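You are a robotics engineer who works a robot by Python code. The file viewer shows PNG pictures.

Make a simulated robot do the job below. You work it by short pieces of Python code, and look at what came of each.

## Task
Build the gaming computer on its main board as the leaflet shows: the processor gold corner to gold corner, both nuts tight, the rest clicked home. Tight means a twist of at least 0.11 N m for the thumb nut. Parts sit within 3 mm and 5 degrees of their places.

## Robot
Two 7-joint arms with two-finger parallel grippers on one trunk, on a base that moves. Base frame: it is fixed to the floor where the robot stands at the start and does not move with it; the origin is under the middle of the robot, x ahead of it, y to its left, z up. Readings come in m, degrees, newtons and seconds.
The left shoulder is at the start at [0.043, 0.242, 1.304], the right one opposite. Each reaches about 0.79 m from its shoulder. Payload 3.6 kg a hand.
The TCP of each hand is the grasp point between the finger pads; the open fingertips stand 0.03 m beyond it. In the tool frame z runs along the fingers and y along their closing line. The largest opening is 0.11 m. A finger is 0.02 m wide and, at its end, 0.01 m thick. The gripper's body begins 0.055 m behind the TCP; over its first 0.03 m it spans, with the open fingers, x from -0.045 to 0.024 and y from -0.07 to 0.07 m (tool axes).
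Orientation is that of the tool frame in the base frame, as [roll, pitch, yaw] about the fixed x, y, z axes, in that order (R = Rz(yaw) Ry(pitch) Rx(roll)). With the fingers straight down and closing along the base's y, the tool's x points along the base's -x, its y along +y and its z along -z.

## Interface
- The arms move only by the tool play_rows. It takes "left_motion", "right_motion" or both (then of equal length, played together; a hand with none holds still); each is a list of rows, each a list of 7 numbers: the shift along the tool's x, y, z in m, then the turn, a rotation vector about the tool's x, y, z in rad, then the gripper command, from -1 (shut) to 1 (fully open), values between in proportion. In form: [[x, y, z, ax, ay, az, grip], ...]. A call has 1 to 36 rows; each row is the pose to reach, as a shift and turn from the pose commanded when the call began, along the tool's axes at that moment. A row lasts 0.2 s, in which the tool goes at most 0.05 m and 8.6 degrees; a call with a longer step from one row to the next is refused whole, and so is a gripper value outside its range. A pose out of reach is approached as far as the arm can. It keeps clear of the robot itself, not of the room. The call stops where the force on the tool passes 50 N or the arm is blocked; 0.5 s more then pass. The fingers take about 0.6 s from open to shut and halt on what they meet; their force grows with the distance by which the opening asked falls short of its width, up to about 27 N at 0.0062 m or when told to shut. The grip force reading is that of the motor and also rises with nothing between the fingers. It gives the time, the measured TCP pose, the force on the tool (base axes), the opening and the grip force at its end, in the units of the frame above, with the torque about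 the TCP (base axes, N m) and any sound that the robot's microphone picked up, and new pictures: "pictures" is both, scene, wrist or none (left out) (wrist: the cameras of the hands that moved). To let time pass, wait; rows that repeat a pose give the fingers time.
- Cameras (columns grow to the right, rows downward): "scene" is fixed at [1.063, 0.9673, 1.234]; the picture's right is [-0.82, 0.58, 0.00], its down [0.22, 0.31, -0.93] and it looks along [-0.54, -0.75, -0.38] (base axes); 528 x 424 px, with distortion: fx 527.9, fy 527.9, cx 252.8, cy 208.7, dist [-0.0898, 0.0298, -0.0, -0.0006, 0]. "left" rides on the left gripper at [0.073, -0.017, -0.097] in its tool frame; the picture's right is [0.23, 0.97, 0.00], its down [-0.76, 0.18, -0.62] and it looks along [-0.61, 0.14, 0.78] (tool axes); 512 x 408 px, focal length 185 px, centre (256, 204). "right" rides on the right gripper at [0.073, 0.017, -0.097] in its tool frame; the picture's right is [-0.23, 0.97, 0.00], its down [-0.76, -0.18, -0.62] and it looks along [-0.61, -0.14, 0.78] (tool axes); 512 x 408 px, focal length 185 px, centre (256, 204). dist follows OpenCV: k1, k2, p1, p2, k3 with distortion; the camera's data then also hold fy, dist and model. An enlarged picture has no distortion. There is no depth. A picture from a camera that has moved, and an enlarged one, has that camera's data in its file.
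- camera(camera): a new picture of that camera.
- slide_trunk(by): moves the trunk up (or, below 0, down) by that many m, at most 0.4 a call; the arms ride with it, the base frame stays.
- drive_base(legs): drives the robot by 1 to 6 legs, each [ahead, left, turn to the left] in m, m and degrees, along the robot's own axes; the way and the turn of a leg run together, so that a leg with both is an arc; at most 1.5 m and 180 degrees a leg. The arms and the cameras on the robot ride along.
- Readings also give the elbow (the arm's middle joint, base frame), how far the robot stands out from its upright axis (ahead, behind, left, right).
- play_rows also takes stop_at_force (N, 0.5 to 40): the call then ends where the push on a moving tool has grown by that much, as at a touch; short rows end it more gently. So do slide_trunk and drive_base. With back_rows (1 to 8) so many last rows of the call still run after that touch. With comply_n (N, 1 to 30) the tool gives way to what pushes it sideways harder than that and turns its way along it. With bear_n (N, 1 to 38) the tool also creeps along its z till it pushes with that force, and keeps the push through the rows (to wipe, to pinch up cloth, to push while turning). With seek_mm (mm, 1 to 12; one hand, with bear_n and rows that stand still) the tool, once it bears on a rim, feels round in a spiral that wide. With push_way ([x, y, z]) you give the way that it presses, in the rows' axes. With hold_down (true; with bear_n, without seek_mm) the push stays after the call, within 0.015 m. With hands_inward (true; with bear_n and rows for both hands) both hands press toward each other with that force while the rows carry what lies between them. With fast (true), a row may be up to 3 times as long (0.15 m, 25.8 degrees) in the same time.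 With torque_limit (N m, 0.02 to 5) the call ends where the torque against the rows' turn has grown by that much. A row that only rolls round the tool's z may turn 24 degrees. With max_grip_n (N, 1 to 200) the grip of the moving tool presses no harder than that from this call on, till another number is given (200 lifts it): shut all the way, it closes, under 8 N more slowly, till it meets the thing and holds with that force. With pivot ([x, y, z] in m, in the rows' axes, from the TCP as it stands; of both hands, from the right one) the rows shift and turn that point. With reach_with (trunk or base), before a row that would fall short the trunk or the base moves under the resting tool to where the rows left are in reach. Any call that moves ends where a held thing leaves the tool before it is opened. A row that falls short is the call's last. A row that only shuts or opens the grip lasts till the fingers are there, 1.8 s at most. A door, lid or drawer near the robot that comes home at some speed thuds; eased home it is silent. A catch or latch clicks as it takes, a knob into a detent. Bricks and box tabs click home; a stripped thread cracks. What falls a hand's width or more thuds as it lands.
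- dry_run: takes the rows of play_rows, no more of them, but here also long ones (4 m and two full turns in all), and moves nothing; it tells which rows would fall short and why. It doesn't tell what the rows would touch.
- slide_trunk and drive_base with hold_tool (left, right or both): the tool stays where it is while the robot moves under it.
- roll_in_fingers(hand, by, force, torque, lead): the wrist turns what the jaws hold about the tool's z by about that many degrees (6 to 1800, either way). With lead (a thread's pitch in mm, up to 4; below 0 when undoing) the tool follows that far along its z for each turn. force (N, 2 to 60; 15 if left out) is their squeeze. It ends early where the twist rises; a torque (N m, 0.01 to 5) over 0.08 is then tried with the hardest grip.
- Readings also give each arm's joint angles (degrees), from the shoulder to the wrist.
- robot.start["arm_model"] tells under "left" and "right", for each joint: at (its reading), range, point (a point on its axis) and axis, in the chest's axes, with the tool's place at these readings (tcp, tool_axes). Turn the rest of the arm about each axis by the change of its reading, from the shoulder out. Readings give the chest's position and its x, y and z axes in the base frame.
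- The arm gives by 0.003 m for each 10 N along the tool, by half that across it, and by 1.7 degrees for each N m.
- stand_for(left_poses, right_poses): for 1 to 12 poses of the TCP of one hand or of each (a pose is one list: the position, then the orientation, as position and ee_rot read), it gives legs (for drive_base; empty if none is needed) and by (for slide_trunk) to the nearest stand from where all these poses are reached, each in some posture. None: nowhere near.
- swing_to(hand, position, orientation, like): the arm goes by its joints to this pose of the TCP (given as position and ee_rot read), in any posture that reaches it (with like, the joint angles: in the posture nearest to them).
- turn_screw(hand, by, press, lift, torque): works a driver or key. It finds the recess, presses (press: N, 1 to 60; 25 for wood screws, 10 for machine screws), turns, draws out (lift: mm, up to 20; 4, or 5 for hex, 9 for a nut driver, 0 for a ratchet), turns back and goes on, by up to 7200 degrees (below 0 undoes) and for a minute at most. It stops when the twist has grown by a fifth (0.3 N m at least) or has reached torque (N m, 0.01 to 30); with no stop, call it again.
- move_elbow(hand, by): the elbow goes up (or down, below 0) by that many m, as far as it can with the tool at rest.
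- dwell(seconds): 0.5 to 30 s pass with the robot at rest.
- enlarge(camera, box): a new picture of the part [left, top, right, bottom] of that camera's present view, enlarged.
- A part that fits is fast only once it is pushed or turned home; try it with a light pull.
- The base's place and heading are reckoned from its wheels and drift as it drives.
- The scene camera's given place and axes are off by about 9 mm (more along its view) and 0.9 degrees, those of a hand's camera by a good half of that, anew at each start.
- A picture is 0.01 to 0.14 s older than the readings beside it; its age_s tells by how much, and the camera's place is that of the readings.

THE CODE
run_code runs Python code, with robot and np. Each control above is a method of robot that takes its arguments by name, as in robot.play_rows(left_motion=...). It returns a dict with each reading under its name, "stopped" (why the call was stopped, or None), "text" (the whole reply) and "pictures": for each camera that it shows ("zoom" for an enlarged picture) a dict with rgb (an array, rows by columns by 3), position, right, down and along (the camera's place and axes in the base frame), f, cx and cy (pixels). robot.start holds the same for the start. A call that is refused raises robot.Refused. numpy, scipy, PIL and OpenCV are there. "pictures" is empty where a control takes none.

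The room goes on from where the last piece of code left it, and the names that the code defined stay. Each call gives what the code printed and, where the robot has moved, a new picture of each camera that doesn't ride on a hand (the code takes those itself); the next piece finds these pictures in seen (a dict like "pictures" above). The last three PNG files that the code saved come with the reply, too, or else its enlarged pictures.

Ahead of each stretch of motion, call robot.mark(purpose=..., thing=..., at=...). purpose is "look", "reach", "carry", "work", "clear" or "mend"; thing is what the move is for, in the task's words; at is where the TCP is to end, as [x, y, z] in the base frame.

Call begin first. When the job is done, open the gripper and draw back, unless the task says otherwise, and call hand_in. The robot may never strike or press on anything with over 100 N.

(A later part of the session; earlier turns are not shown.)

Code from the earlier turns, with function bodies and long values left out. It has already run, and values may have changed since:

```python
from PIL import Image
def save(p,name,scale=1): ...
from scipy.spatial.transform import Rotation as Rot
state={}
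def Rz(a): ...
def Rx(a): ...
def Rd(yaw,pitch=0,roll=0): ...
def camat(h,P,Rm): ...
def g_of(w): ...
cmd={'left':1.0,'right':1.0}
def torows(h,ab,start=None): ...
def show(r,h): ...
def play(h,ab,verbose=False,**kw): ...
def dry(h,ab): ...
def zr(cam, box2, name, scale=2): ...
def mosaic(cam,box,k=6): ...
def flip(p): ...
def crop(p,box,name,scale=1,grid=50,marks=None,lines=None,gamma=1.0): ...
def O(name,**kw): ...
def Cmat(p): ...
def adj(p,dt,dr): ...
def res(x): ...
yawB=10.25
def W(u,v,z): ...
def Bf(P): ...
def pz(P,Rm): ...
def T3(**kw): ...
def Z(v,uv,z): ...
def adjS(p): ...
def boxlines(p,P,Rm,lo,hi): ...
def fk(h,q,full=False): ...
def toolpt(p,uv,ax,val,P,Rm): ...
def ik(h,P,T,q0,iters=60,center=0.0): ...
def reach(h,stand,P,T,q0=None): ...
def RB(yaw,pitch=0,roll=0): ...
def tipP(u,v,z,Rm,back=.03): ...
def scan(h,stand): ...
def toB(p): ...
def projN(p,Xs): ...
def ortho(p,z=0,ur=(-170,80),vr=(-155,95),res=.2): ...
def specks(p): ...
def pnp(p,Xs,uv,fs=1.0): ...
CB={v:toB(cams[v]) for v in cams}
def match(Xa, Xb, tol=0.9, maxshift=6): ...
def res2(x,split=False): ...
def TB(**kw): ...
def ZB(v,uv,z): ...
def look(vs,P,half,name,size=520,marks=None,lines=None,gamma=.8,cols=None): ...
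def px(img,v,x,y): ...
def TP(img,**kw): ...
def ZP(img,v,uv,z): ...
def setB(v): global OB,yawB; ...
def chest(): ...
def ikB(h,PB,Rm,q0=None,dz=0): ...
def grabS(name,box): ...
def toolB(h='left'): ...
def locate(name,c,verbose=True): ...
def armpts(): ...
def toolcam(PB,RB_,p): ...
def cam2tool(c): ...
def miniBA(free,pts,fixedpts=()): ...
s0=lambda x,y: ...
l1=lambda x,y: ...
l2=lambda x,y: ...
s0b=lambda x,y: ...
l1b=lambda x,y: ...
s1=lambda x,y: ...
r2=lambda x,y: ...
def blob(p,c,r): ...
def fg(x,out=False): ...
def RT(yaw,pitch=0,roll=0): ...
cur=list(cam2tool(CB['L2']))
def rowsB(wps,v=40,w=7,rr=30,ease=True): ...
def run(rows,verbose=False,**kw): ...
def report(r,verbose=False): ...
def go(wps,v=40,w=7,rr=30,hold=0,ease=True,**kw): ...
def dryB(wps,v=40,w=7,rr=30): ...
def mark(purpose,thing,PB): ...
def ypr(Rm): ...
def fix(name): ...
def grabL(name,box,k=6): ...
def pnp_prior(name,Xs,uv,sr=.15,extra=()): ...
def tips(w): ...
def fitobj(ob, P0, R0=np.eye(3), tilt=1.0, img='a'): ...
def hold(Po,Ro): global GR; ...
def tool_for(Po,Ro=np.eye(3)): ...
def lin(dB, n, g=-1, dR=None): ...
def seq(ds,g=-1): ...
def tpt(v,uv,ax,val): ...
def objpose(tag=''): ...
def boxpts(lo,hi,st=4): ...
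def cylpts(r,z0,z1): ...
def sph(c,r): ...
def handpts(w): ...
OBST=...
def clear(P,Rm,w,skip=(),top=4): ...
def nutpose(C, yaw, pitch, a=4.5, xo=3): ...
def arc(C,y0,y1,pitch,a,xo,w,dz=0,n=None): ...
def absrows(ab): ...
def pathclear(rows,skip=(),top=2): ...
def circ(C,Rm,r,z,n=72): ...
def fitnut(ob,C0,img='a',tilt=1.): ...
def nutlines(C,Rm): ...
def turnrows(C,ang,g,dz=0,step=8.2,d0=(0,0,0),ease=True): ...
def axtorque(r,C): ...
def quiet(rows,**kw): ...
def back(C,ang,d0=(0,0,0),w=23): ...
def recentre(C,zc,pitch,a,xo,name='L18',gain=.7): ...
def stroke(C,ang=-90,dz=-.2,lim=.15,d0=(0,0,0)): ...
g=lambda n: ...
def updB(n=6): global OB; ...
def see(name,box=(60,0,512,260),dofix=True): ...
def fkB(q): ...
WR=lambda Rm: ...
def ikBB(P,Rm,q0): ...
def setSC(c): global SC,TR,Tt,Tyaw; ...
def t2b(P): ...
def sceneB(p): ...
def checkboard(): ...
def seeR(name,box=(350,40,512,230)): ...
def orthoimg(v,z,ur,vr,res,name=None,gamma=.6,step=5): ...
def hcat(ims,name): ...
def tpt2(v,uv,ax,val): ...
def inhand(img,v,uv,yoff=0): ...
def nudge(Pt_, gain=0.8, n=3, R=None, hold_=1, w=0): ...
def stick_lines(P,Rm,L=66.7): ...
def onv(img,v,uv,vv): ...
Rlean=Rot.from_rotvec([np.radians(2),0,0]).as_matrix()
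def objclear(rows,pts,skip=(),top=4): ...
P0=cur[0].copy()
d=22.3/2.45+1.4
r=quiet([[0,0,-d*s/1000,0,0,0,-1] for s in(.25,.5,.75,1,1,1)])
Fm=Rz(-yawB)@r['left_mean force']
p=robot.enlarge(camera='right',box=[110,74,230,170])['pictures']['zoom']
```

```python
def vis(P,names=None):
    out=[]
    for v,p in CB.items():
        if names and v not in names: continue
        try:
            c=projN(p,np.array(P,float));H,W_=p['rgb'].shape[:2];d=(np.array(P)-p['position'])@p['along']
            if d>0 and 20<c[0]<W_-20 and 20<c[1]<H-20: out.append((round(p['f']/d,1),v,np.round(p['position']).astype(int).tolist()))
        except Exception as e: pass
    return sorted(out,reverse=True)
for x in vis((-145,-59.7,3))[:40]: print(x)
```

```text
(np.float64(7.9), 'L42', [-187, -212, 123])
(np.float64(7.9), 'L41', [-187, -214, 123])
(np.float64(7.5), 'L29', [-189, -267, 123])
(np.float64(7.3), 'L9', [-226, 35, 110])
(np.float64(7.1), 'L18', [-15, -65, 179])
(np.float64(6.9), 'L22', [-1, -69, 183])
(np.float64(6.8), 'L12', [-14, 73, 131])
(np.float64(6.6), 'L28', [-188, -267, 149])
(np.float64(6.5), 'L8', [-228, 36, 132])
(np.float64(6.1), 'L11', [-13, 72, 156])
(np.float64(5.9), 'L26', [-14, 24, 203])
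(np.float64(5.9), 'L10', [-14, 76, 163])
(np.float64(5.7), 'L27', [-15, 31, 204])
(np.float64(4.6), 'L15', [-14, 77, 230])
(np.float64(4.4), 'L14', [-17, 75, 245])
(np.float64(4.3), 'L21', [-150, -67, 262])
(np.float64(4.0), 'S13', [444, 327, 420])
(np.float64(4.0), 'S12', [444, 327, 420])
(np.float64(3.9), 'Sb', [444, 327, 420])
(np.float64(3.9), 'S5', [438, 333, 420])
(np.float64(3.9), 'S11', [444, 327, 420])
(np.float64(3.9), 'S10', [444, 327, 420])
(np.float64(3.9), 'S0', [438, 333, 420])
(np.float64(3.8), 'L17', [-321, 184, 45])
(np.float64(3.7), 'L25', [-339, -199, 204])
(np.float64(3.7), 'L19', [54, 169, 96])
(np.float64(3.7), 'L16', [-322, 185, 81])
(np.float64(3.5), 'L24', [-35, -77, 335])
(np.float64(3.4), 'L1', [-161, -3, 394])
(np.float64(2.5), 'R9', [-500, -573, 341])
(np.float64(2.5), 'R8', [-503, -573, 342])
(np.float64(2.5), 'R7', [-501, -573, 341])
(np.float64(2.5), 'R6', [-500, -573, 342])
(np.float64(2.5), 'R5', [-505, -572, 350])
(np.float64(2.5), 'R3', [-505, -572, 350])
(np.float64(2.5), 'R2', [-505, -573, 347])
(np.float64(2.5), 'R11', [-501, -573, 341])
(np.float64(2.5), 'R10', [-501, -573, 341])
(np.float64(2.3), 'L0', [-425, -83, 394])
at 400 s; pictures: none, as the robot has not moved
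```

```python
look(['L42','L22','L18','L26','L21','L27'],(-145,-59.7,2),17,'a.png',size=620,gamma=.45,cols=3)
look(['L42','L22','L18','L26','L21','L28'],(-137.7,-118.2,2),28,'b.png',size=620,gamma=.45,cols=3)
```

```text
L42 origin [305, 330] scale 2.322
L22 origin [2071, 1156] scale 2.650
L18 origin [2461, 672] scale 2.594
L26 origin [2301, 919] scale 3.116
L21 origin [1569, 526] scale 4.247
L27 origin [2281, 873] scale 3.196
L42 origin [657, 277] scale 1.375
L22 origin [2314, 821] scale 1.582
L18 origin [2398, 185] scale 1.598
L26 origin [2156, 574] scale 2.246
L21 origin [1679, 277] scale 2.562
L28 origin [432, 500] scale 1.645
at 400 s; pictures: a.png, b.png
```

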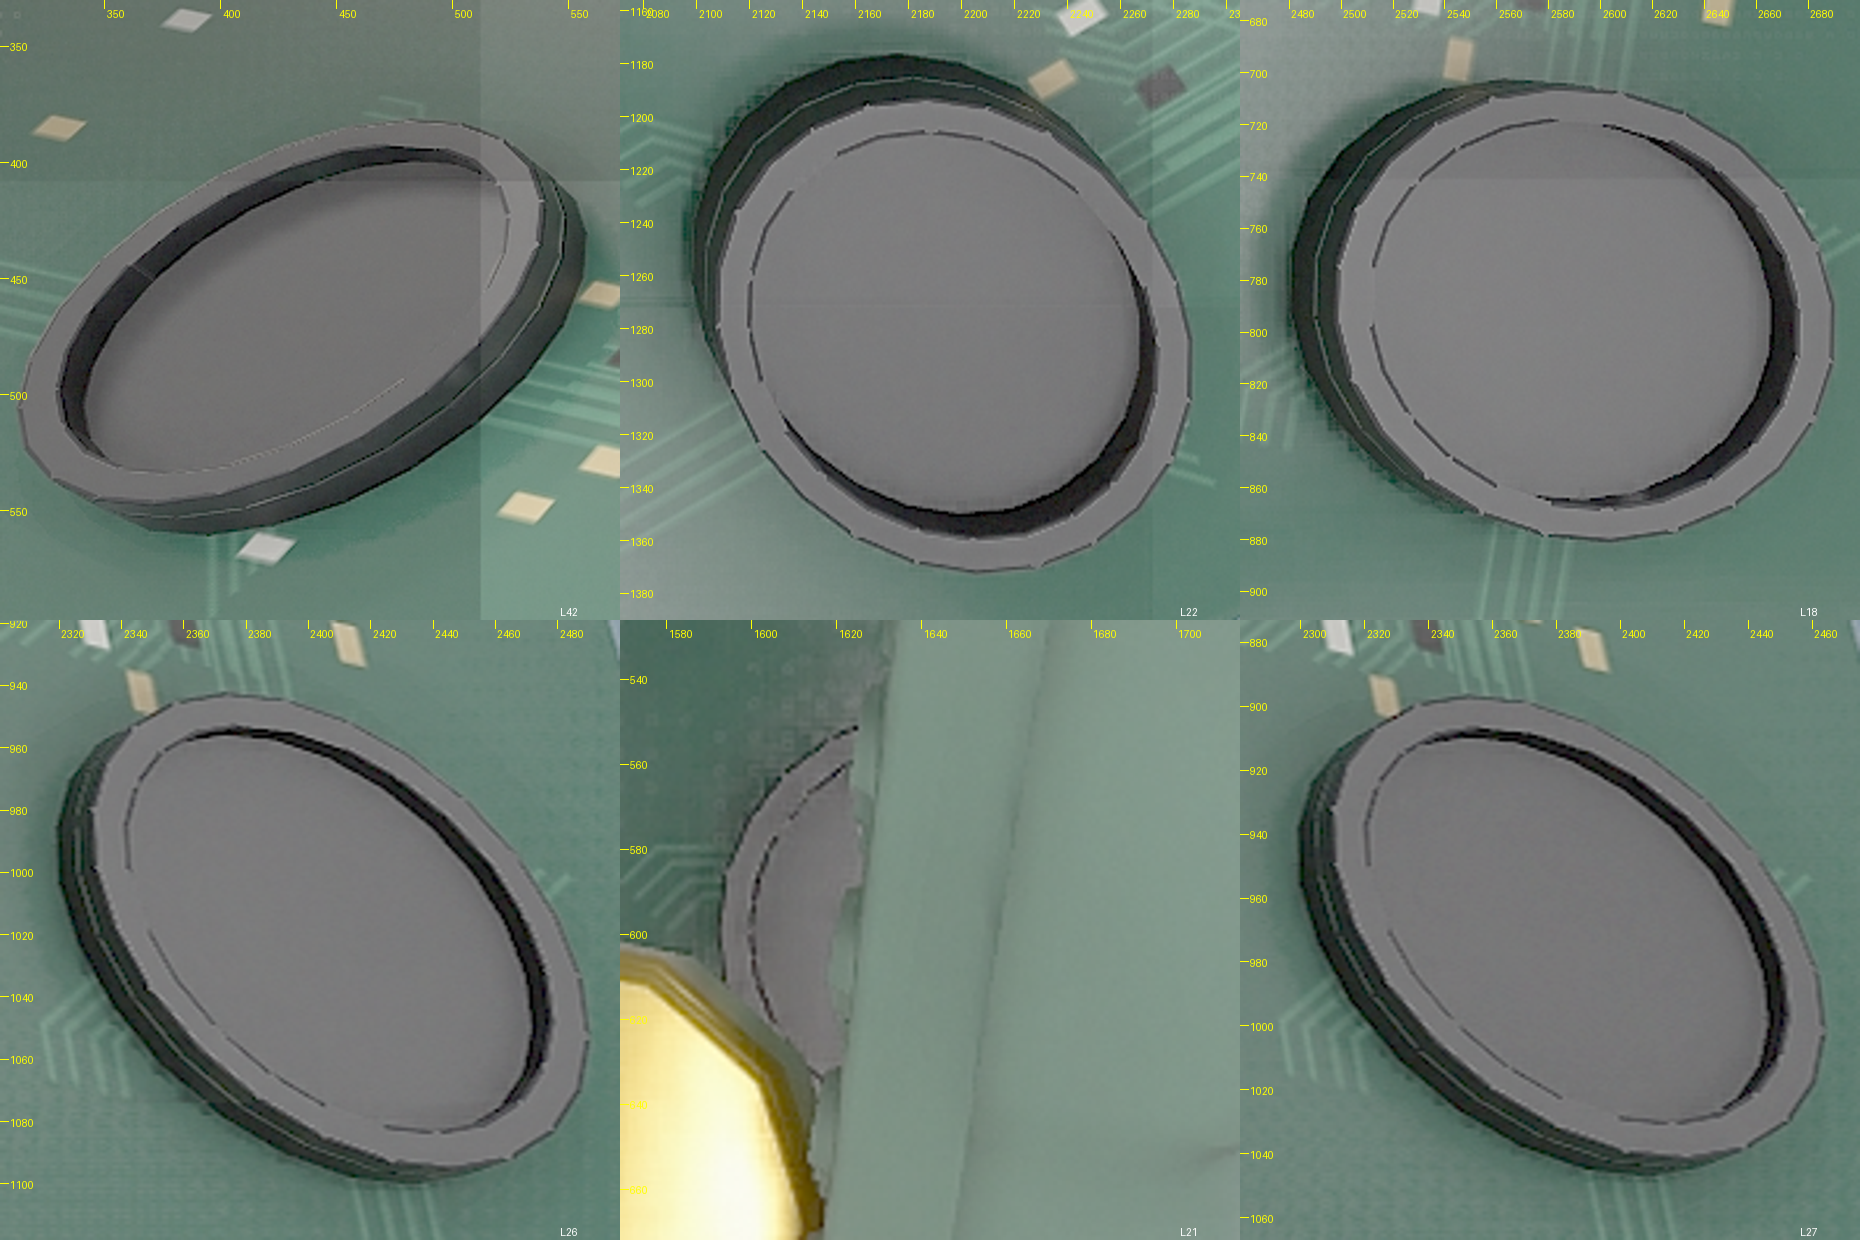

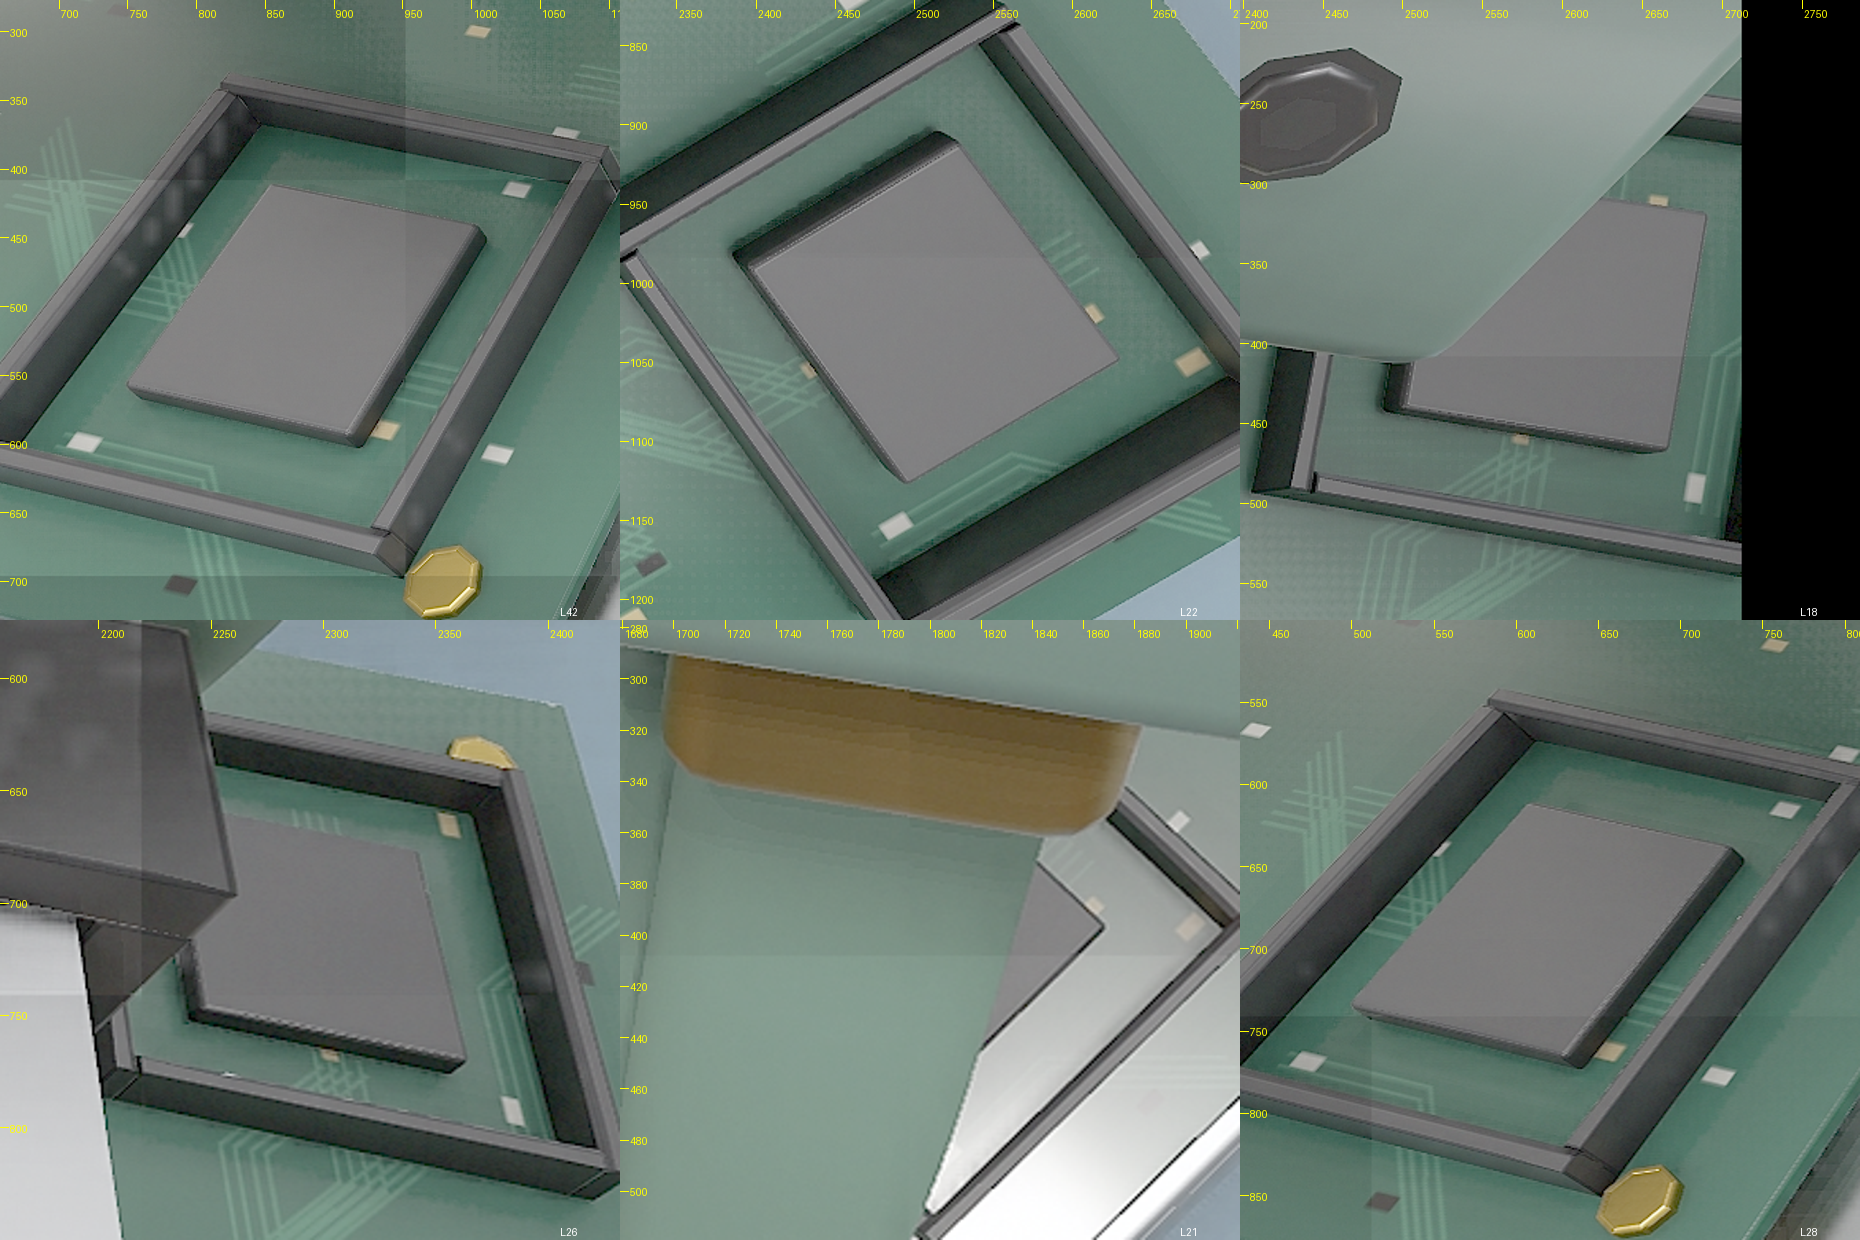

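```python
from scipy.optimize import least_squares
def fitcirc(img,picks,x0,fixz=None):
    def res(x):
        z=x[3] if fixz is None else fixz
        return np.concatenate([[np.linalg.norm(ZP(img,v,uv,z)[:2]-x[:2])-x[2] for uv in l] for v,l in picks.items()])
    s=least_squares(res,x0,loss='soft_l1',f_scale=.2);print(s.x.round(2),'rms %.2f'%np.sqrt(np.mean(s.fun**2)));return s.x
o=fitcirc('a',dict(L42=[(21,405),(52,478),(540,205),(505,143),(420,121),(130,263),(240,178)],L22=[(918,562),(1038,567),(1095,542),(1172,460),(1188,400),(1145,220),(1050,132),(930,100),(866,105),(812,130),(737,213),(720,330),(762,445),(855,537)],L18=[(1340,268),(1355,208),(1435,122),(1492,97),(1620,93),(1685,115),(1783,190),(1815,247),(1832,315),(1815,420),(1735,505),(1677,530),(1545,535),(1482,512),(1352,390)],L26=[(178,702),(93,810),(98,868),(148,988),(512,1158),(555,1130),(588,1035),(582,978),(463,800),(232,693)],L27=[(1335,812),(1340,868),(1385,985),(1745,1148),(1790,1120),(1825,1030),(1700,803),(1535,705),(1420,705)]),[-145,-59.7,12,3.5])
i_=fitcirc('a',dict(L22=[(750,325),(755,250),(790,195),(845,150),(930,132),(1010,143),(1075,190),(1145,290),(1158,380),(1130,465),(1060,520),(975,538),(870,510),(785,425)],L18=[(1373,265),(1385,215),(1420,178),(1470,140),(1555,120),(1660,133),(1760,200),(1800,300),(1785,400),(1700,480),(1600,507),(1490,483),(1415,430),(1375,340)],L42=[(58,390),(135,265),(400,145),(490,160),(508,220),(402,380),(150,472)]),[-145,-59.7,10,3.5])
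fl=dict(L22=[(1140,340),(1125,430),(1060,490),(970,513),(870,490)],L18=[(1772,310),(1755,400),(1690,465),(1755,225),(1690,160)],L42=[(85,410),(153,280),(300,190),(420,162)])
for z in(1,1.5,2,2.5): print(z,np.round([np.mean([np.linalg.norm(ZP('a',v,uv,z)[:2]-i_[:2]) for uv in l]) for v,l in fl.items()],2))
print('chip top')
for a in [dict(L42=(272,185),L22=(757,268),L26=(205,1005),L28=(1528,804)),dict(L42=(478,226),L22=(960,146),L28=(1732,848)),dict(L42=(350,433),L22=(1119,359),L26=(418,853),L28=(1568,1055),L18=(1706,213)),dict(L42=(128,383),L22=(907,482),L26=(466,1060),L28=(1352,1005),L18=(1668,447))]:
    print(TP('b',**a))
print('frame inner top')
for a in [dict(L42=(236,95),L22=(636,254),L26=(140,1057),L28=(1503,711),L18=(1316,473)),dict(L42=(586,162),L22=(998,31),L28=(1832,784)),dict(L42=(372,527),L26=(497,783),L28=(1564,1146)),dict(L26=(598,1149),L22=(903,617))]:
    print(TP('b',**a))
```

```text
[-145.32  -60.     12.08    3.5 ] rms 0.24
[-145.3   -60.04   10.43    3.5 ] rms 0.16
1 [11.06 11.1  11.36]
1.5 [10.71 10.78 10.84]
2 [10.37 10.46 10.33]
2.5 [10.03 10.14  9.84]
chip top
(array([-126.76, -107.58,    2.98]), array([0.02, 0.17, 0.13, 0.12]))
(array([-126.68, -128.83,    2.77]), array([0.09, 0.19, 0.12]))
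(array([-148.02, -128.76,    2.72]), array([0.11, 0.07, 0.22, 0.12, 0.13]))
(array([-148.02, -107.44,    2.79]), array([0.1 , 0.07, 0.09, 0.1 , 0.14]))
frame inner top
(array([-119.14,  -99.54,    5.02]), array([0.14, 0.26, 0.16, 0.18, 0.08]))
(array([-119.15, -136.45,    5.18]), array([0.39, 0.33, 0.68]))
(array([-155.51, -136.57,    5.01]), array([0.06, 0.22, 0.16]))
(array([-155.69,  -99.96,    4.55]), array([0.16, 0.16]))
at 400 s; pictures: none, as the robot has not moved
```

```python
Cc=t2b((1.65,-179.35,-20.5));print(Cc)
print([x[1] for x in vis(Cc)])
look(['L39','L36','R10'],Cc,15,'a.png',size=620,gamma=.6)
Hs=t2b((-169.5,-315.4,-7.4));print(Hs,[x[:2] for x in vis(Hs)])
look(['L29','L28','L42','S21','R11','L25'],Hs-[0,0,7],32,'b.png',size=620,gamma=.6,cols=3)
```

```text
[   2.1852 -180.5598  -20.5   ]
['L46', 'L45', 'L44', 'L43', 'L40', 'L39', 'L38', 'L37', 'L36', 'L35', 'L34', 'L33', 'L32', 'L31', 'L13', 'L30', 'L22', 'L42', 'L41', 'L28', 'Sb', 'S24', 'S23', 'S22', 'S21', 'S20', 'S19', 'S18', 'S17', 'S16', 'S15', 'S14', 'S13', 'S11', 'S0', 'L26', 'L10', 'L27', 'L19', 'L15', 'L24', 'L14', 'L25', 'L1', 'L17', 'L16', 'R0', 'R9', 'R8', 'R7', 'R6', 'R2', 'R11', 'R10', 'L0']
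L39 origin [1796, 592] scale 3.212
L36 origin [1789, 608] scale 3.316
R10 origin [807, 493] scale 11.273
[-170.3813 -314.8086   -7.4   ] [(np.float64(11.3), 'L41'), (np.float64(10.4), 'L29'), (np.float64(8.7), 'L28'), (np.float64(8.4), 'L3'), (np.float64(5.2), 'L2'), (np.float64(5.0), 'L13'), (np.float64(4.6), 'L25'), (np.float64(3.2), 'S2'), (np.float64(3.2), 'S13'), (np.float64(3.2), 'S12'), (np.float64(3.2), 'S11'), (np.float64(3.2), 'S0'), (np.float64(3.2), 'L27'), (np.float64(3.2), 'L26'), (np.float64(3.1), 'R0'), (np.float64(3.0), 'L1'), (np.float64(2.8), 'L15'), (np.float64(2.7), 'L14'), (np.float64(2.6), 'R9'), (np.float64(2.6), 'R7'), (np.float64(2.6), 'R6'), (np.float64(2.6), 'R2'), (np.float64(2.6), 'R11'), (np.float64(2.6), 'R10'), (np.float64(2.5), 'R8'), (np.float64(2.4), 'L0'), (np.float64(2.2), 'L17'), (np.float64(2.1), 'L19'), (np.float64(2.1), 'L16')]
L29 origin [1710, 807] scale 0.984
L28 origin [1675, 1052] scale 1.157
L42 origin [2299, 947] scale 0.912
S21 origin [212, -65] scale 3.039
R11 origin [865, 675] scale 3.827
L25 origin [2144, 565] scale 2.145
at 400 s; pictures: a.png, b.png
```

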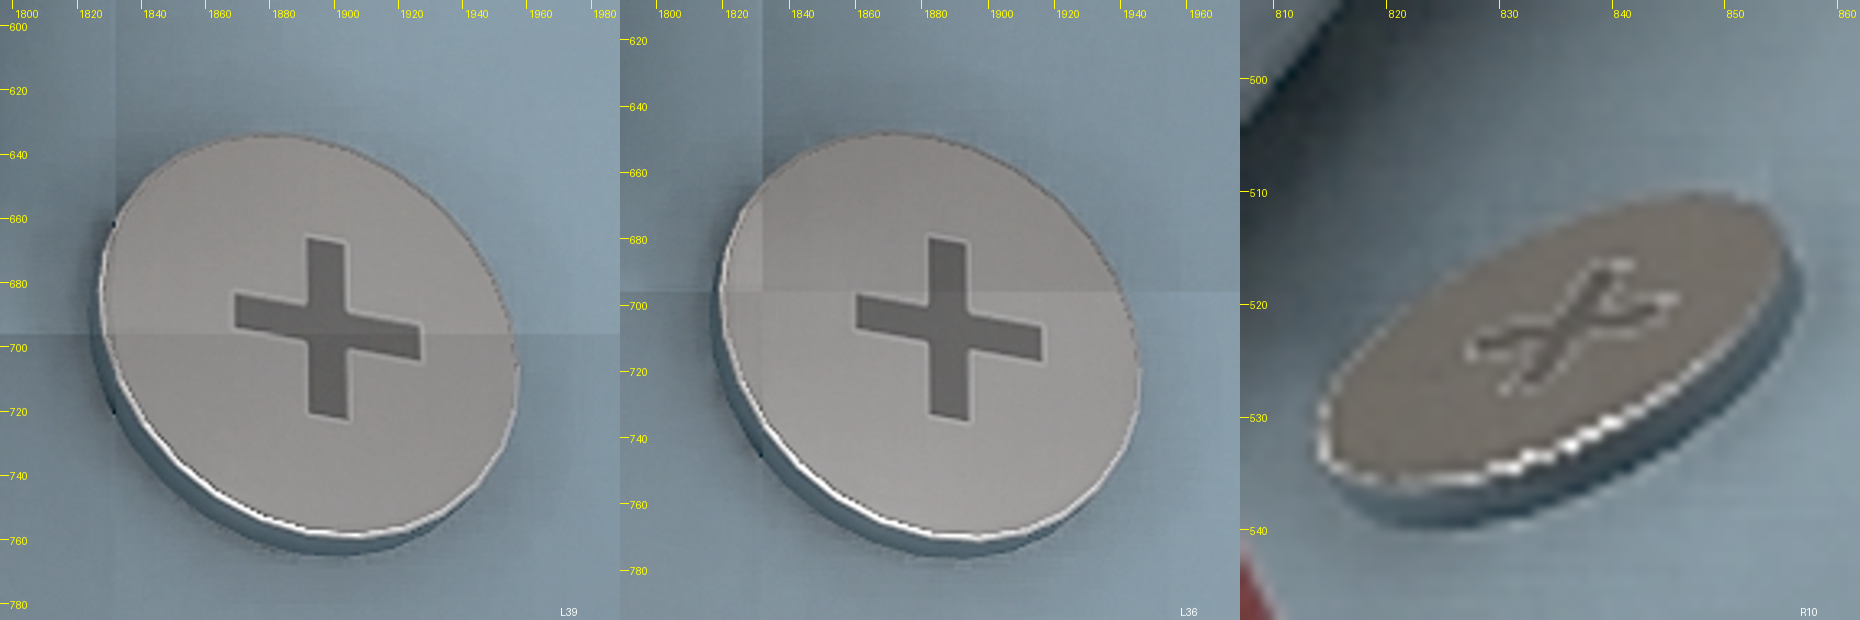

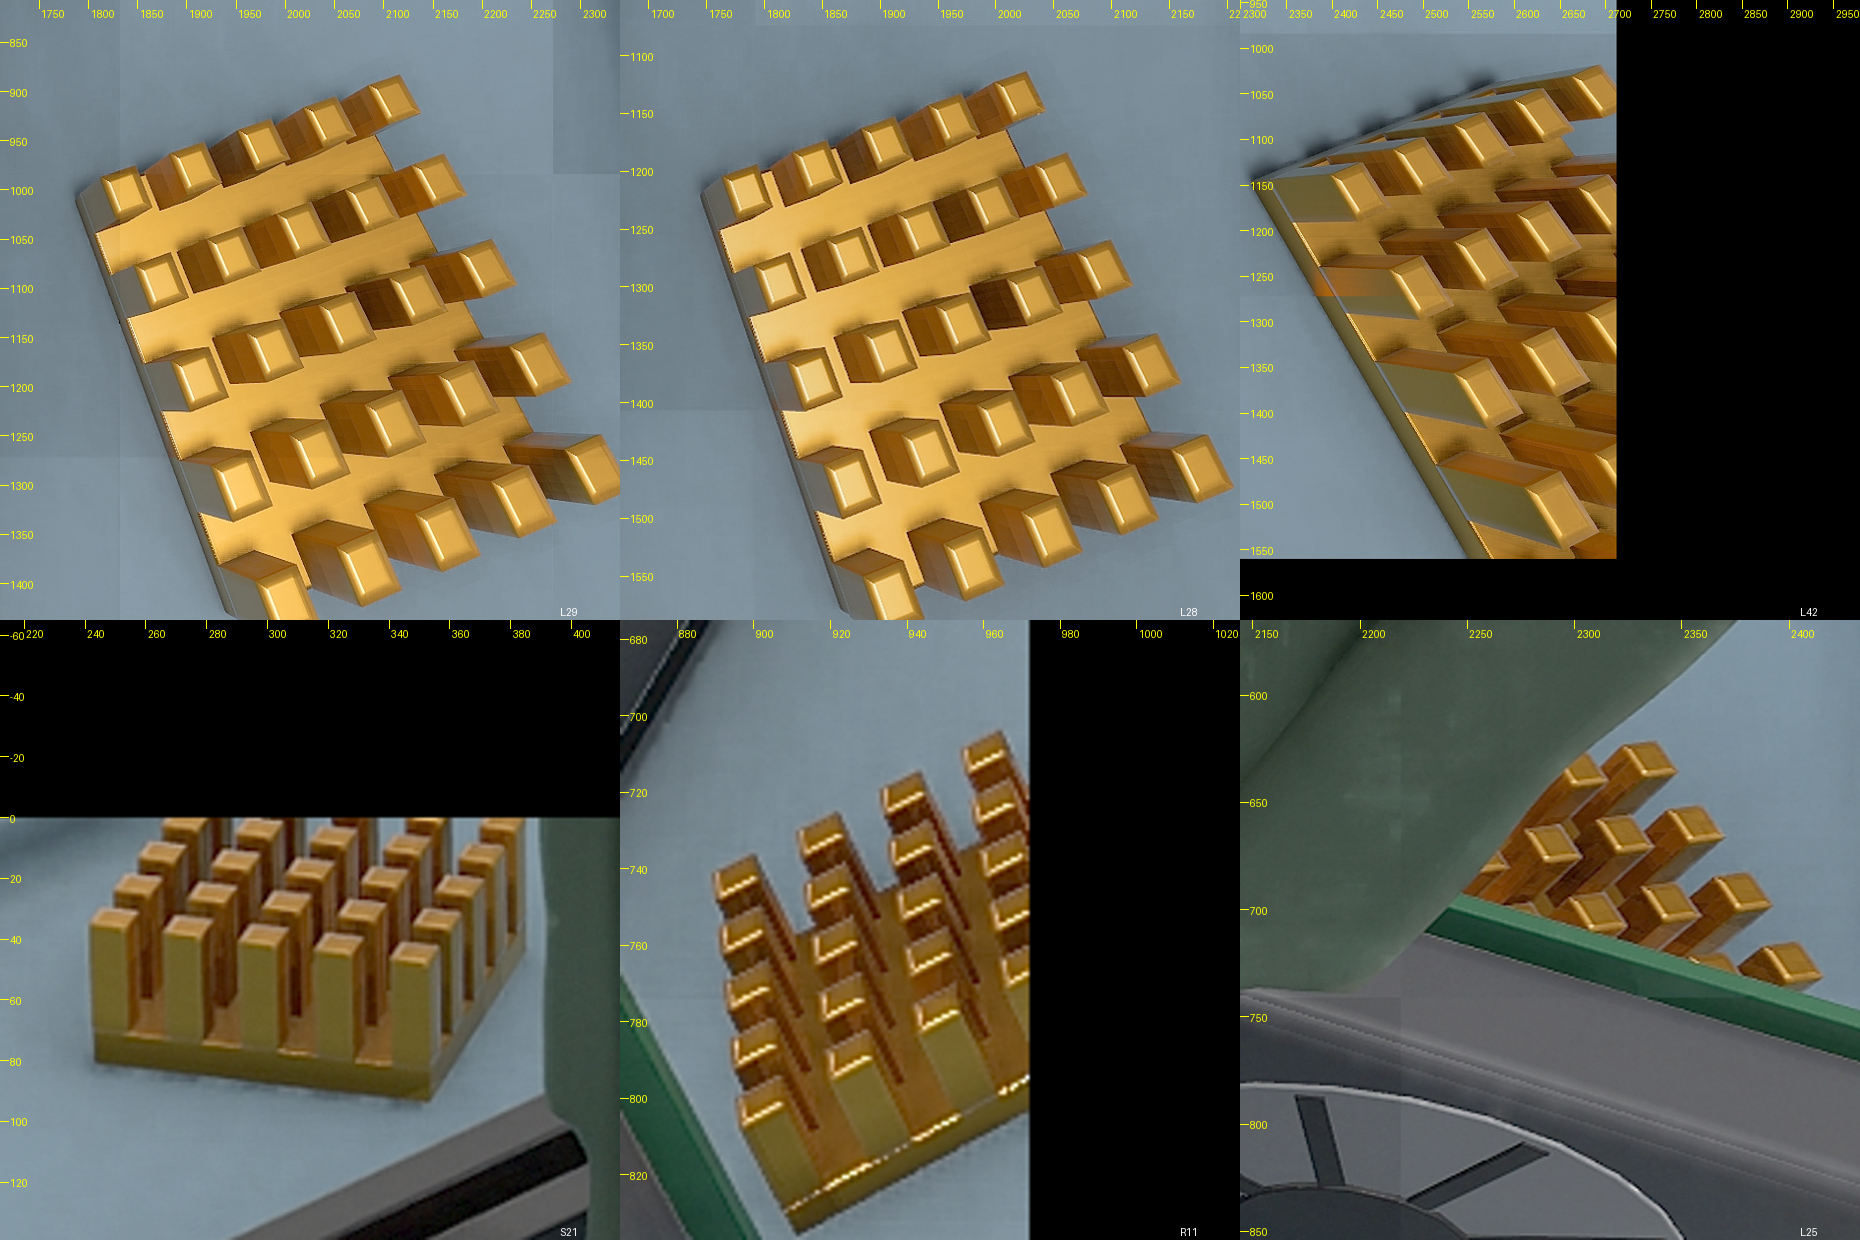

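```python
print('coin cross',TP('a',L39=(327,328),L36=(948,328),R10=(1568,324)))
cc=fitcirc('a',dict(L39=[(103,290),(125,210),(200,150),(275,134),(380,168),(470,250),(518,370),(480,485),(400,530),(350,536),(260,517),(180,465),(130,395)],R10=[(1320,430),(1370,340),(1500,250),(1690,192),(1780,225),(1770,305),(1650,400),(1500,465),(1390,483)]),[2,-181,10,-20.6])
print('bottom edge',[round(float(np.linalg.norm(ZP('a','R10',uv,-23.8)[:2]-cc[:2])),2) for uv in[(1420,530),(1560,492),(1700,412),(1780,335)]],[round(float(np.linalg.norm(ZP('a','L39',uv,-23.8)[:2]-cc[:2])),2) for uv in[(88,300),(130,440),(240,528),(330,556)]])
# heat sink pins
L29={(0,0):(124,192),(0,1):(195,167),(0,2):(262,143),(0,3):(328,121),(0,4):(396,98),(1,0):(162,280),(1,4):(440,178),(2,0):(200,377),(2,2):(343,321),(2,4):(488,266),(3,0):(241,485),(3,4):(541,363),(4,1):(368,569),(4,2):(446,534),(4,3):(523,502),(4,4):(599,469)}
L28={(0,0):(746,190),(0,1):(816,166),(0,2):(884,141),(0,3):(952,118),(0,4):(1021,95),(1,0):(779,279),(1,4):(1062,177),(2,0):(815,377),(2,2):(961,321),(2,4):(1105,267),(3,0):(852,484),(3,4):(1151,363),(4,1):(973,564),(4,2):(1051,531),(4,3):(1127,499),(4,4):(1202,469)}
def hres(x):
    out=[]
    for v,d in(('L29',L29),('L28',L28)):
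        for (i,j),uv in d.items():
            P=np.r_[x[:2],0]+Rz(x[2])@np.array([(2-i)*x[3],(2-j)*x[3],0]);out+=list(ZP('b',v,uv,x[4])[:2]-P[:2])
    out+=list(ZP('b','R11',(760,1105),x[4])[:2]-(np.r_[x[:2],0]+Rz(x[2])@np.array([-2*x[3],2*x[3],0]))[:2])
    out+=list(ZP('b','S21',(415,951),x[4])[:2]-(np.r_[x[:2],0]+Rz(x[2])@np.array([2*x[3],2*x[3],0]))[:2])
    return out
s=least_squares(hres,[-170,-315,29,8,-7.4]);print(s.x.round(2),np.abs(s.fun).max().round(2),np.round(s.fun[-4:],2));HS=s.x
OBST['ramI']=((-65,-106.5,8),(68.9,-99,37.8));OBST['ram1T']=((-187,-208,-24),(-40,-189,-11))
for yaw in(0,-30,-45,-60,-75,-90):
    print(yaw,clear(np.array([cc[0],cc[1],7.0]),RT(yaw,0,0),28,skip=('floor',),top=3),clear(np.array([-145.3,-60,33.7]),RT(yaw,0,0),26,skip=('board',),top=2))
```

```text
coin cross (array([   1.44, -181.22,  -20.24]), array([0.04, 0.03, 0.06]))
[   1.3  -180.48    9.83  -20.6 ] rms 0.17
bottom edge [9.51, 8.41, 8.19, 8.97] [9.97, 9.67, 9.38, 9.69]
[-171.39 -315.76   28.66    8.02   -7.4 ] 1.04 [-0.87 -1.    1.04  0.56]
0 [(-0.3, 'tips', 'board'), (0.8, 'shank', 'atx'), (4.7, 'tips', 'atx')] [(27.5, 'tips', 'floor'), (54.0, 'box', 'frN')]
-30 [(-2.0, 'tips', 'board'), (-0.9, 'shank', 'atx'), (3.0, 'tips', 'atx')] [(27.5, 'tips', 'floor'), (46.8, 'body', 'frN')]
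-45 [(-0.1, 'tips', 'board'), (1.4, 'shank', 'atx'), (4.9, 'tips', 'atx')] [(27.5, 'tips', 'floor'), (39.7, 'body', 'frN')]
-60 [(3.4, 'tips', 'board'), (5.0, 'shank', 'board'), (6.2, 'shank', 'atx')] [(27.5, 'tips', 'floor'), (37.8, 'body', 'fan')]
-75 [(8.1, 'shank', 'board'), (8.4, 'tips', 'board'), (13.2, 'shank', 'atx')] [(27.5, 'tips', 'floor'), (41.7, 'body', 'fan')]
-90 [(14.4, 'shank', 'board'), (14.5, 'tips', 'board'), (16.5, 'tips', 'ram1T')] [(27.5, 'tips', 'floor'), (39.8, 'body', 'frN')]
at 400 s; pictures: none, as the robot has not moved
```

```python
cur0=[cur[0].copy(),cur[1].copy()]
cur[0]=cur[0]+[-.2,.45,.9]
P0=cur[0].copy();R0_=cur[1].copy();up=-R0_[:,2]
Rc=RT(-70,0,0)
wps=[(P0+up*30,R0_,11.5,10),((1.4,-165,78),RT(-45,0,0),24),((1.4,-181,52),Rc,28),((1.4,-181,10),Rc,28,12)]
cmd['left']=g_of(.0115)
rows=rowsB(wps,v=34,w=8,rr=12)
HELD=0
for l in rows:
    P=cur[0]+cur[1]@np.array(l[:3])*1000;Rm=cur[1]@Rot.from_rotvec(l[3:6]).as_matrix();print(P.round(1),ypr(Rm),round((l[6]+1)*55,1),clear(P,Rm,(l[6]+1)*55,top=2))
print(robot.dry_run(left_motion=rows)['text'])
for P,yaw in(((1.4,-181,7),-70),((-145.3,-60,34),-70),((-171.4,-315.8,12),-61.3),((-137.4,-118.2,38),-90)):
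    print(ikBB(np.array(P,float),RT(yaw,0,0),np.array(state['left_joint angles'])))
```

```text
[   1.4 -103.6   56.8] [-0.02 -0.21 -2.07] 11.5 [(0.8, 'body', 'fan'), (1.8, 'tips', 'ramI')]
[   1.4 -103.9   64.8] [-0.02 -0.21 -2.07] 11.5 [(1.1, 'body', 'fan'), (1.9, 'tips', 'ramI')]
[   1.5 -104.4   73.9] [-0.02 -0.21 -2.07] 11.5 [(1.6, 'body', 'fan'), (6.4, 'tips', 'ramI')]
[   1.5 -107.9   80. ] [-0.73 -0.22 -2.03] 11.7 [(4.8, 'body', 'fan'), (11.7, 'tips', 'ramO')]
[   1.5 -115.5   81.7] [-8.21 -0.3  -1.69] 13.8 [(9.6, 'body', 'fan'), (13.7, 'tips', 'ramO')]
[   1.5 -125.6   81. ] [-15.68  -0.33  -1.34] 15.9 [(13.3, 'tips', 'ramO'), (13.6, 'tips', 'ramI')]
[   1.4 -135.6   80.2] [-23.16  -0.31  -0.98] 17.9 [(12.8, 'tips', 'ramO'), (14.4, 'tips', 'ramI')]
[   1.4 -145.7   79.5] [-30.64  -0.25  -0.63] 20.0 [(12.1, 'tips', 'ramO'), (19.8, 'tips', 'ramI')]
[   1.4 -155.7   78.6] [-38.12  -0.14  -0.3 ] 22.1 [(11.5, 'tips', 'ramO'), (27.9, 'tips', 'ramI')]
[   1.4 -164.    75.6] [-45.6  -0.    0. ] 24.1 [(14.1, 'tips', 'ramO'), (32.6, 'tips', 'atx')]
[   1.4 -170.2   69.6] [-53.09  -0.     0.  ] 25.3 [(18.9, 'tips', 'ramO'), (26.6, 'tips', 'atx')]
[   1.4 -175.    61.8] [-60.57  -0.     0.  ] 26.5 [(19.1, 'tips', 'atx'), (25.1, 'tips', 'ramO')]
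[   1.4 -179.    53.5] [-68.06  -0.     0.  ] 27.7 [(14.4, 'tips', 'atx'), (23.9, 'tips', 'board')]
[   1.4 -180.9   43.6] [-70.  -0.   0.] 28.0 [(12.5, 'tips', 'atx'), (15.3, 'tips', 'board')]
[   1.4 -181.    32.5] [-70.  -0.   0.] 28.0 [(7.5, 'tips', 'board'), (12.6, 'tips', 'atx')]
[   1.4 -181.    21.2] [-70.  -0.   0.] 28.0 [(7.1, 'tips', 'board'), (12.6, 'tips', 'atx')]
[   1.4 -181.    13.4] [-70.  -0.   0.] 28.0 [(7.1, 'tips', 'board'), (7.2, 'tips', 'floor')]
[   1.4 -181.    10. ] [-70.  -0.   0.] 28.0 [(3.8, 'tips', 'floor'), (7.1, 'tips', 'board')]
every row is in reach
(array([ 50.5626,  30.774 , -62.6571,  49.9053,  83.6207, -81.8411,
        -0.4693]), np.float64(1.7384408545514801e-07), 47.905325146484444)
(array([ 35.2407,  65.5587, -71.0221, 104.5817,  77.9848, -74.1801,
        24.0421]), np.float64(8.682444190538529e-06), 39.41827905897959)
(array([ 48.5026,  23.1163, -76.3223,  77.5321,  77.729 , -90.7278,
        50.1183]), np.float64(1.3139094234007737e-07), 46.11627733065394)
(array([ 41.0213,  56.9954, -72.6525, 101.1066,  80.0541, -81.4426,
         9.6871]), np.float64(1.230367689441572e-07), 42.89341853335165)
at 400 s; pictures: scene
```

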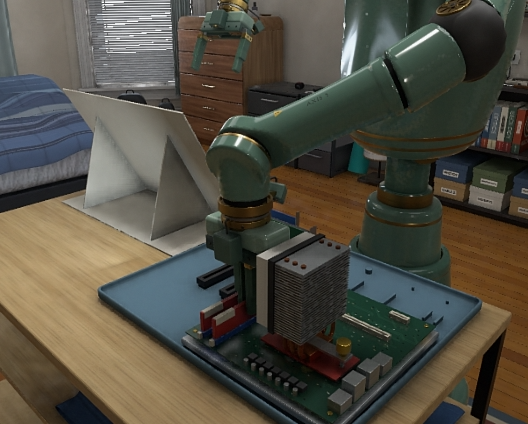

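```python
mark('clear','second RAM stick',P0+up*30)
r=quiet(absrows([(P0+[0,-.6,-.3],R0_,11.5)]))
P0=cur[0].copy()
mark('reach','coin cell',(1.4,-181,10))
wps=[(P0+up*30,R0_,11.5,10),((1.4,-165,78),RT(-45,0,0),24),((1.4,-181,52),Rc,28),((1.4,-181,10.5),Rc,28,12)]
r=go(wps,v=34,w=8,rr=12,hold=1)
see('L47')
look(['L47'],(1.4,-181,-20.3),26,'a.png',size=900,gamma=.6)
seeR('R12');look(['R12'],(1.4,-181,-18),26,'b.png',size=900,gamma=.6)
save(CB['L47']['rgb'][::2,::2],'c.png') if False else Image.fromarray(CB['L47']['rgb'][::2,::2]).save('c.png')
```

```text
t 404.5 stopped: None | read [   1.4 -181.     8.5] est [   1.4 -181.    10.5] F [0.3 0.  0. ] T [ 0.02  0.01 -0.02] w 0.0279 gf 0.1 q [56.9, 31.9, -78.8, 48.4, 93.1, -75.1, -0.2] elbow [-186.  -12.  335.]
L47 specks 10 median err 0.31 spread [178.  86.]
seen [   1.09 -180.84    8.95] [-69.71  -0.33   0.36] est was [   1.4 -181.    10.5] [-70.  -0.   0.]
L47 origin [1354, 283] scale 2.273
R12 specks 19 median err 0.06 spread [110. 211.]
R12 origin [784, 470] scale 9.278
at 404 s; pictures: scene, a.png, b.png, c.png
```

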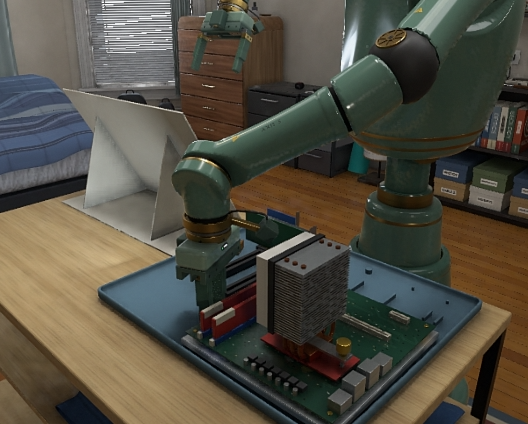

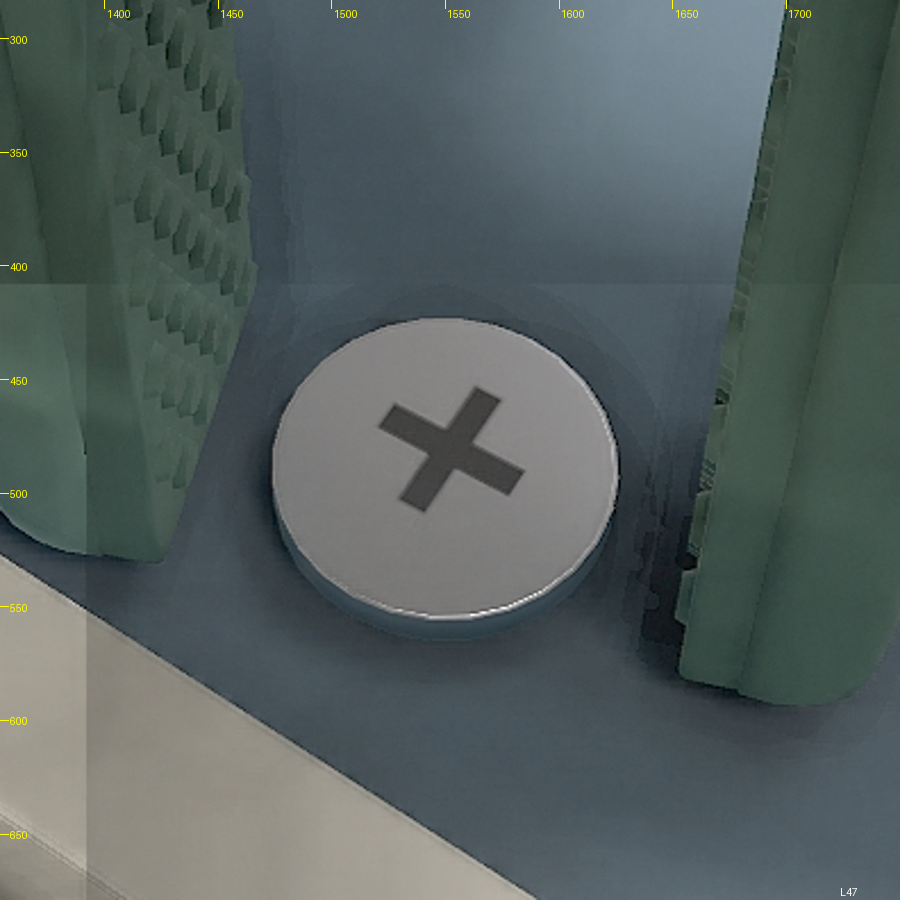

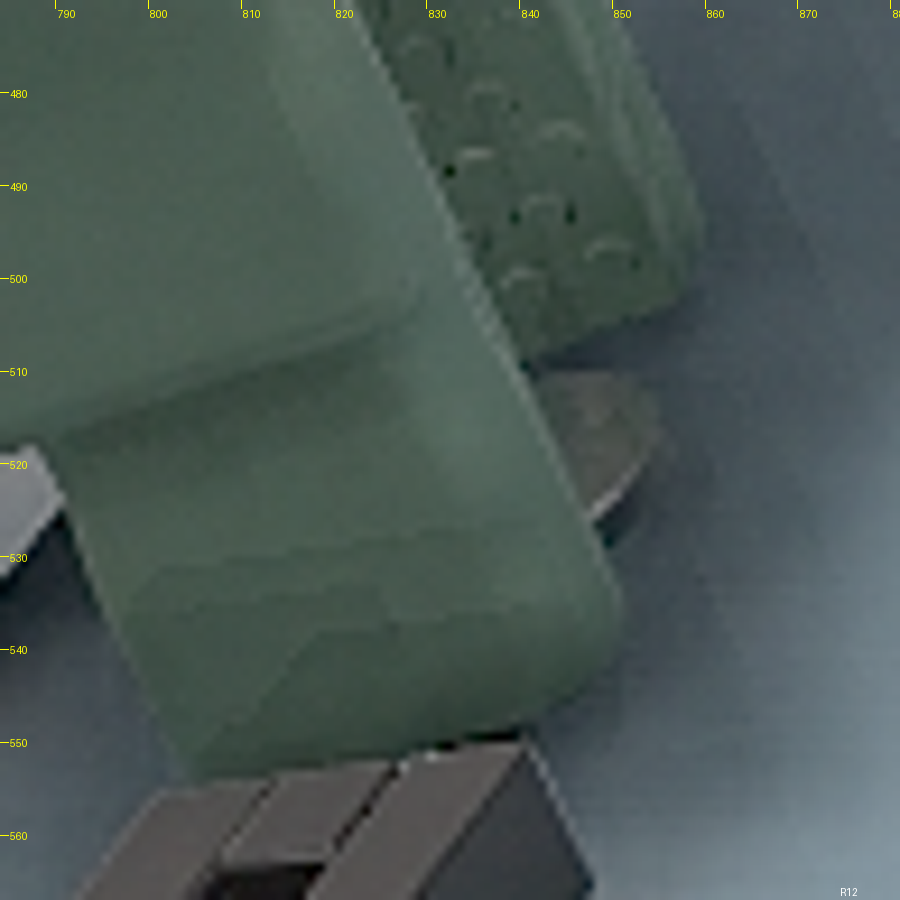

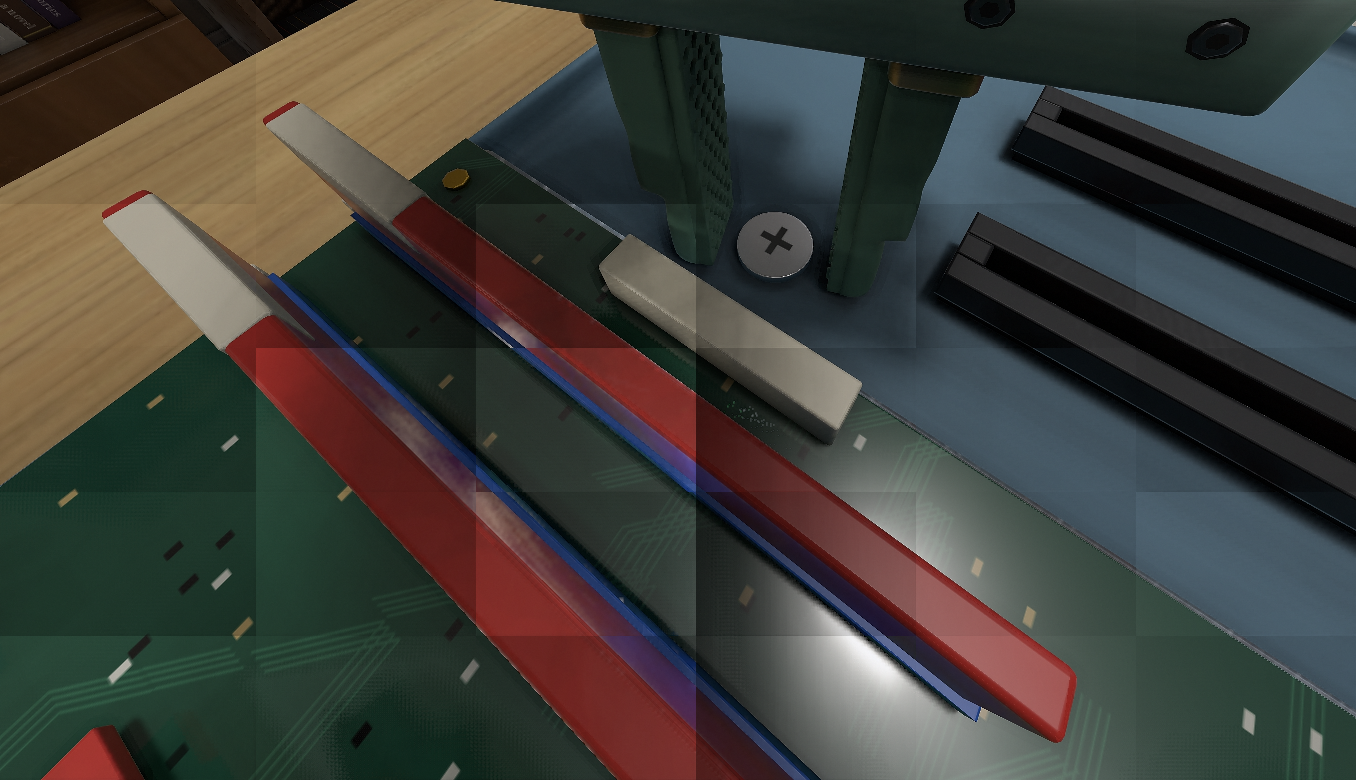

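```python
pL=px('a','L47',451,449)
look(['L39','L36','R10'],Cc,15,'d.png',size=620,gamma=.6)
print('cross',TB(L47=pL,L39=px('d','L39',327,328),R10=px('d','R10',1568,324)),ZB('L47',pL,-20.3))
rim=[(273,470),(300,380),(370,330),(445,317),(540,340),(600,400),(618,470),(595,550),(520,603),(445,617),(360,598),(295,545)]
for z in(-20.3,-20.6): fitcirc('a',dict(L47=rim),[1,-181,10,z],fixz=z)
for z in(-23.3,-23.6,-23.9): print(z,[round(float(np.linalg.norm(ZP('a','L47',uv,z)[:2]-ZB('L47',pL,-20.3)[:2])),2) for uv in[(445,640),(360,620),(520,625)]])
for uv,y in(((163,561),14.2),((680,676),-14.2)):
    q_=inhand('a','L47',uv,y);print('tip corner',q_,(cur[1].T@(q_-cur[0])).round(2))
```

```text
L39 origin [1796, 592] scale 3.212
L36 origin [1789, 608] scale 3.316
R10 origin [807, 493] scale 11.273
cross (array([   1.47, -181.21,  -20.27]), array([0.04, 0.05, 0.06])) [   1.48 -181.18  -20.3 ]
[   1.35 -180.35   10.    -20.3 ] rms 0.08
[   1.44 -180.5    10.02  -20.6 ] rms 0.08
-23.3 [10.59, 10.7, 10.39]
-23.6 [10.44, 10.56, 10.24]
-23.9 [10.29, 10.43, 10.11]
tip corner [  10.4 -165.6  -18.9] [10.9  14.2  27.82]
tip corner [-61.17 -49.03 251.54] [ 146.63  -14.2  -241.66]
at 404 s; pictures: d.png
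```

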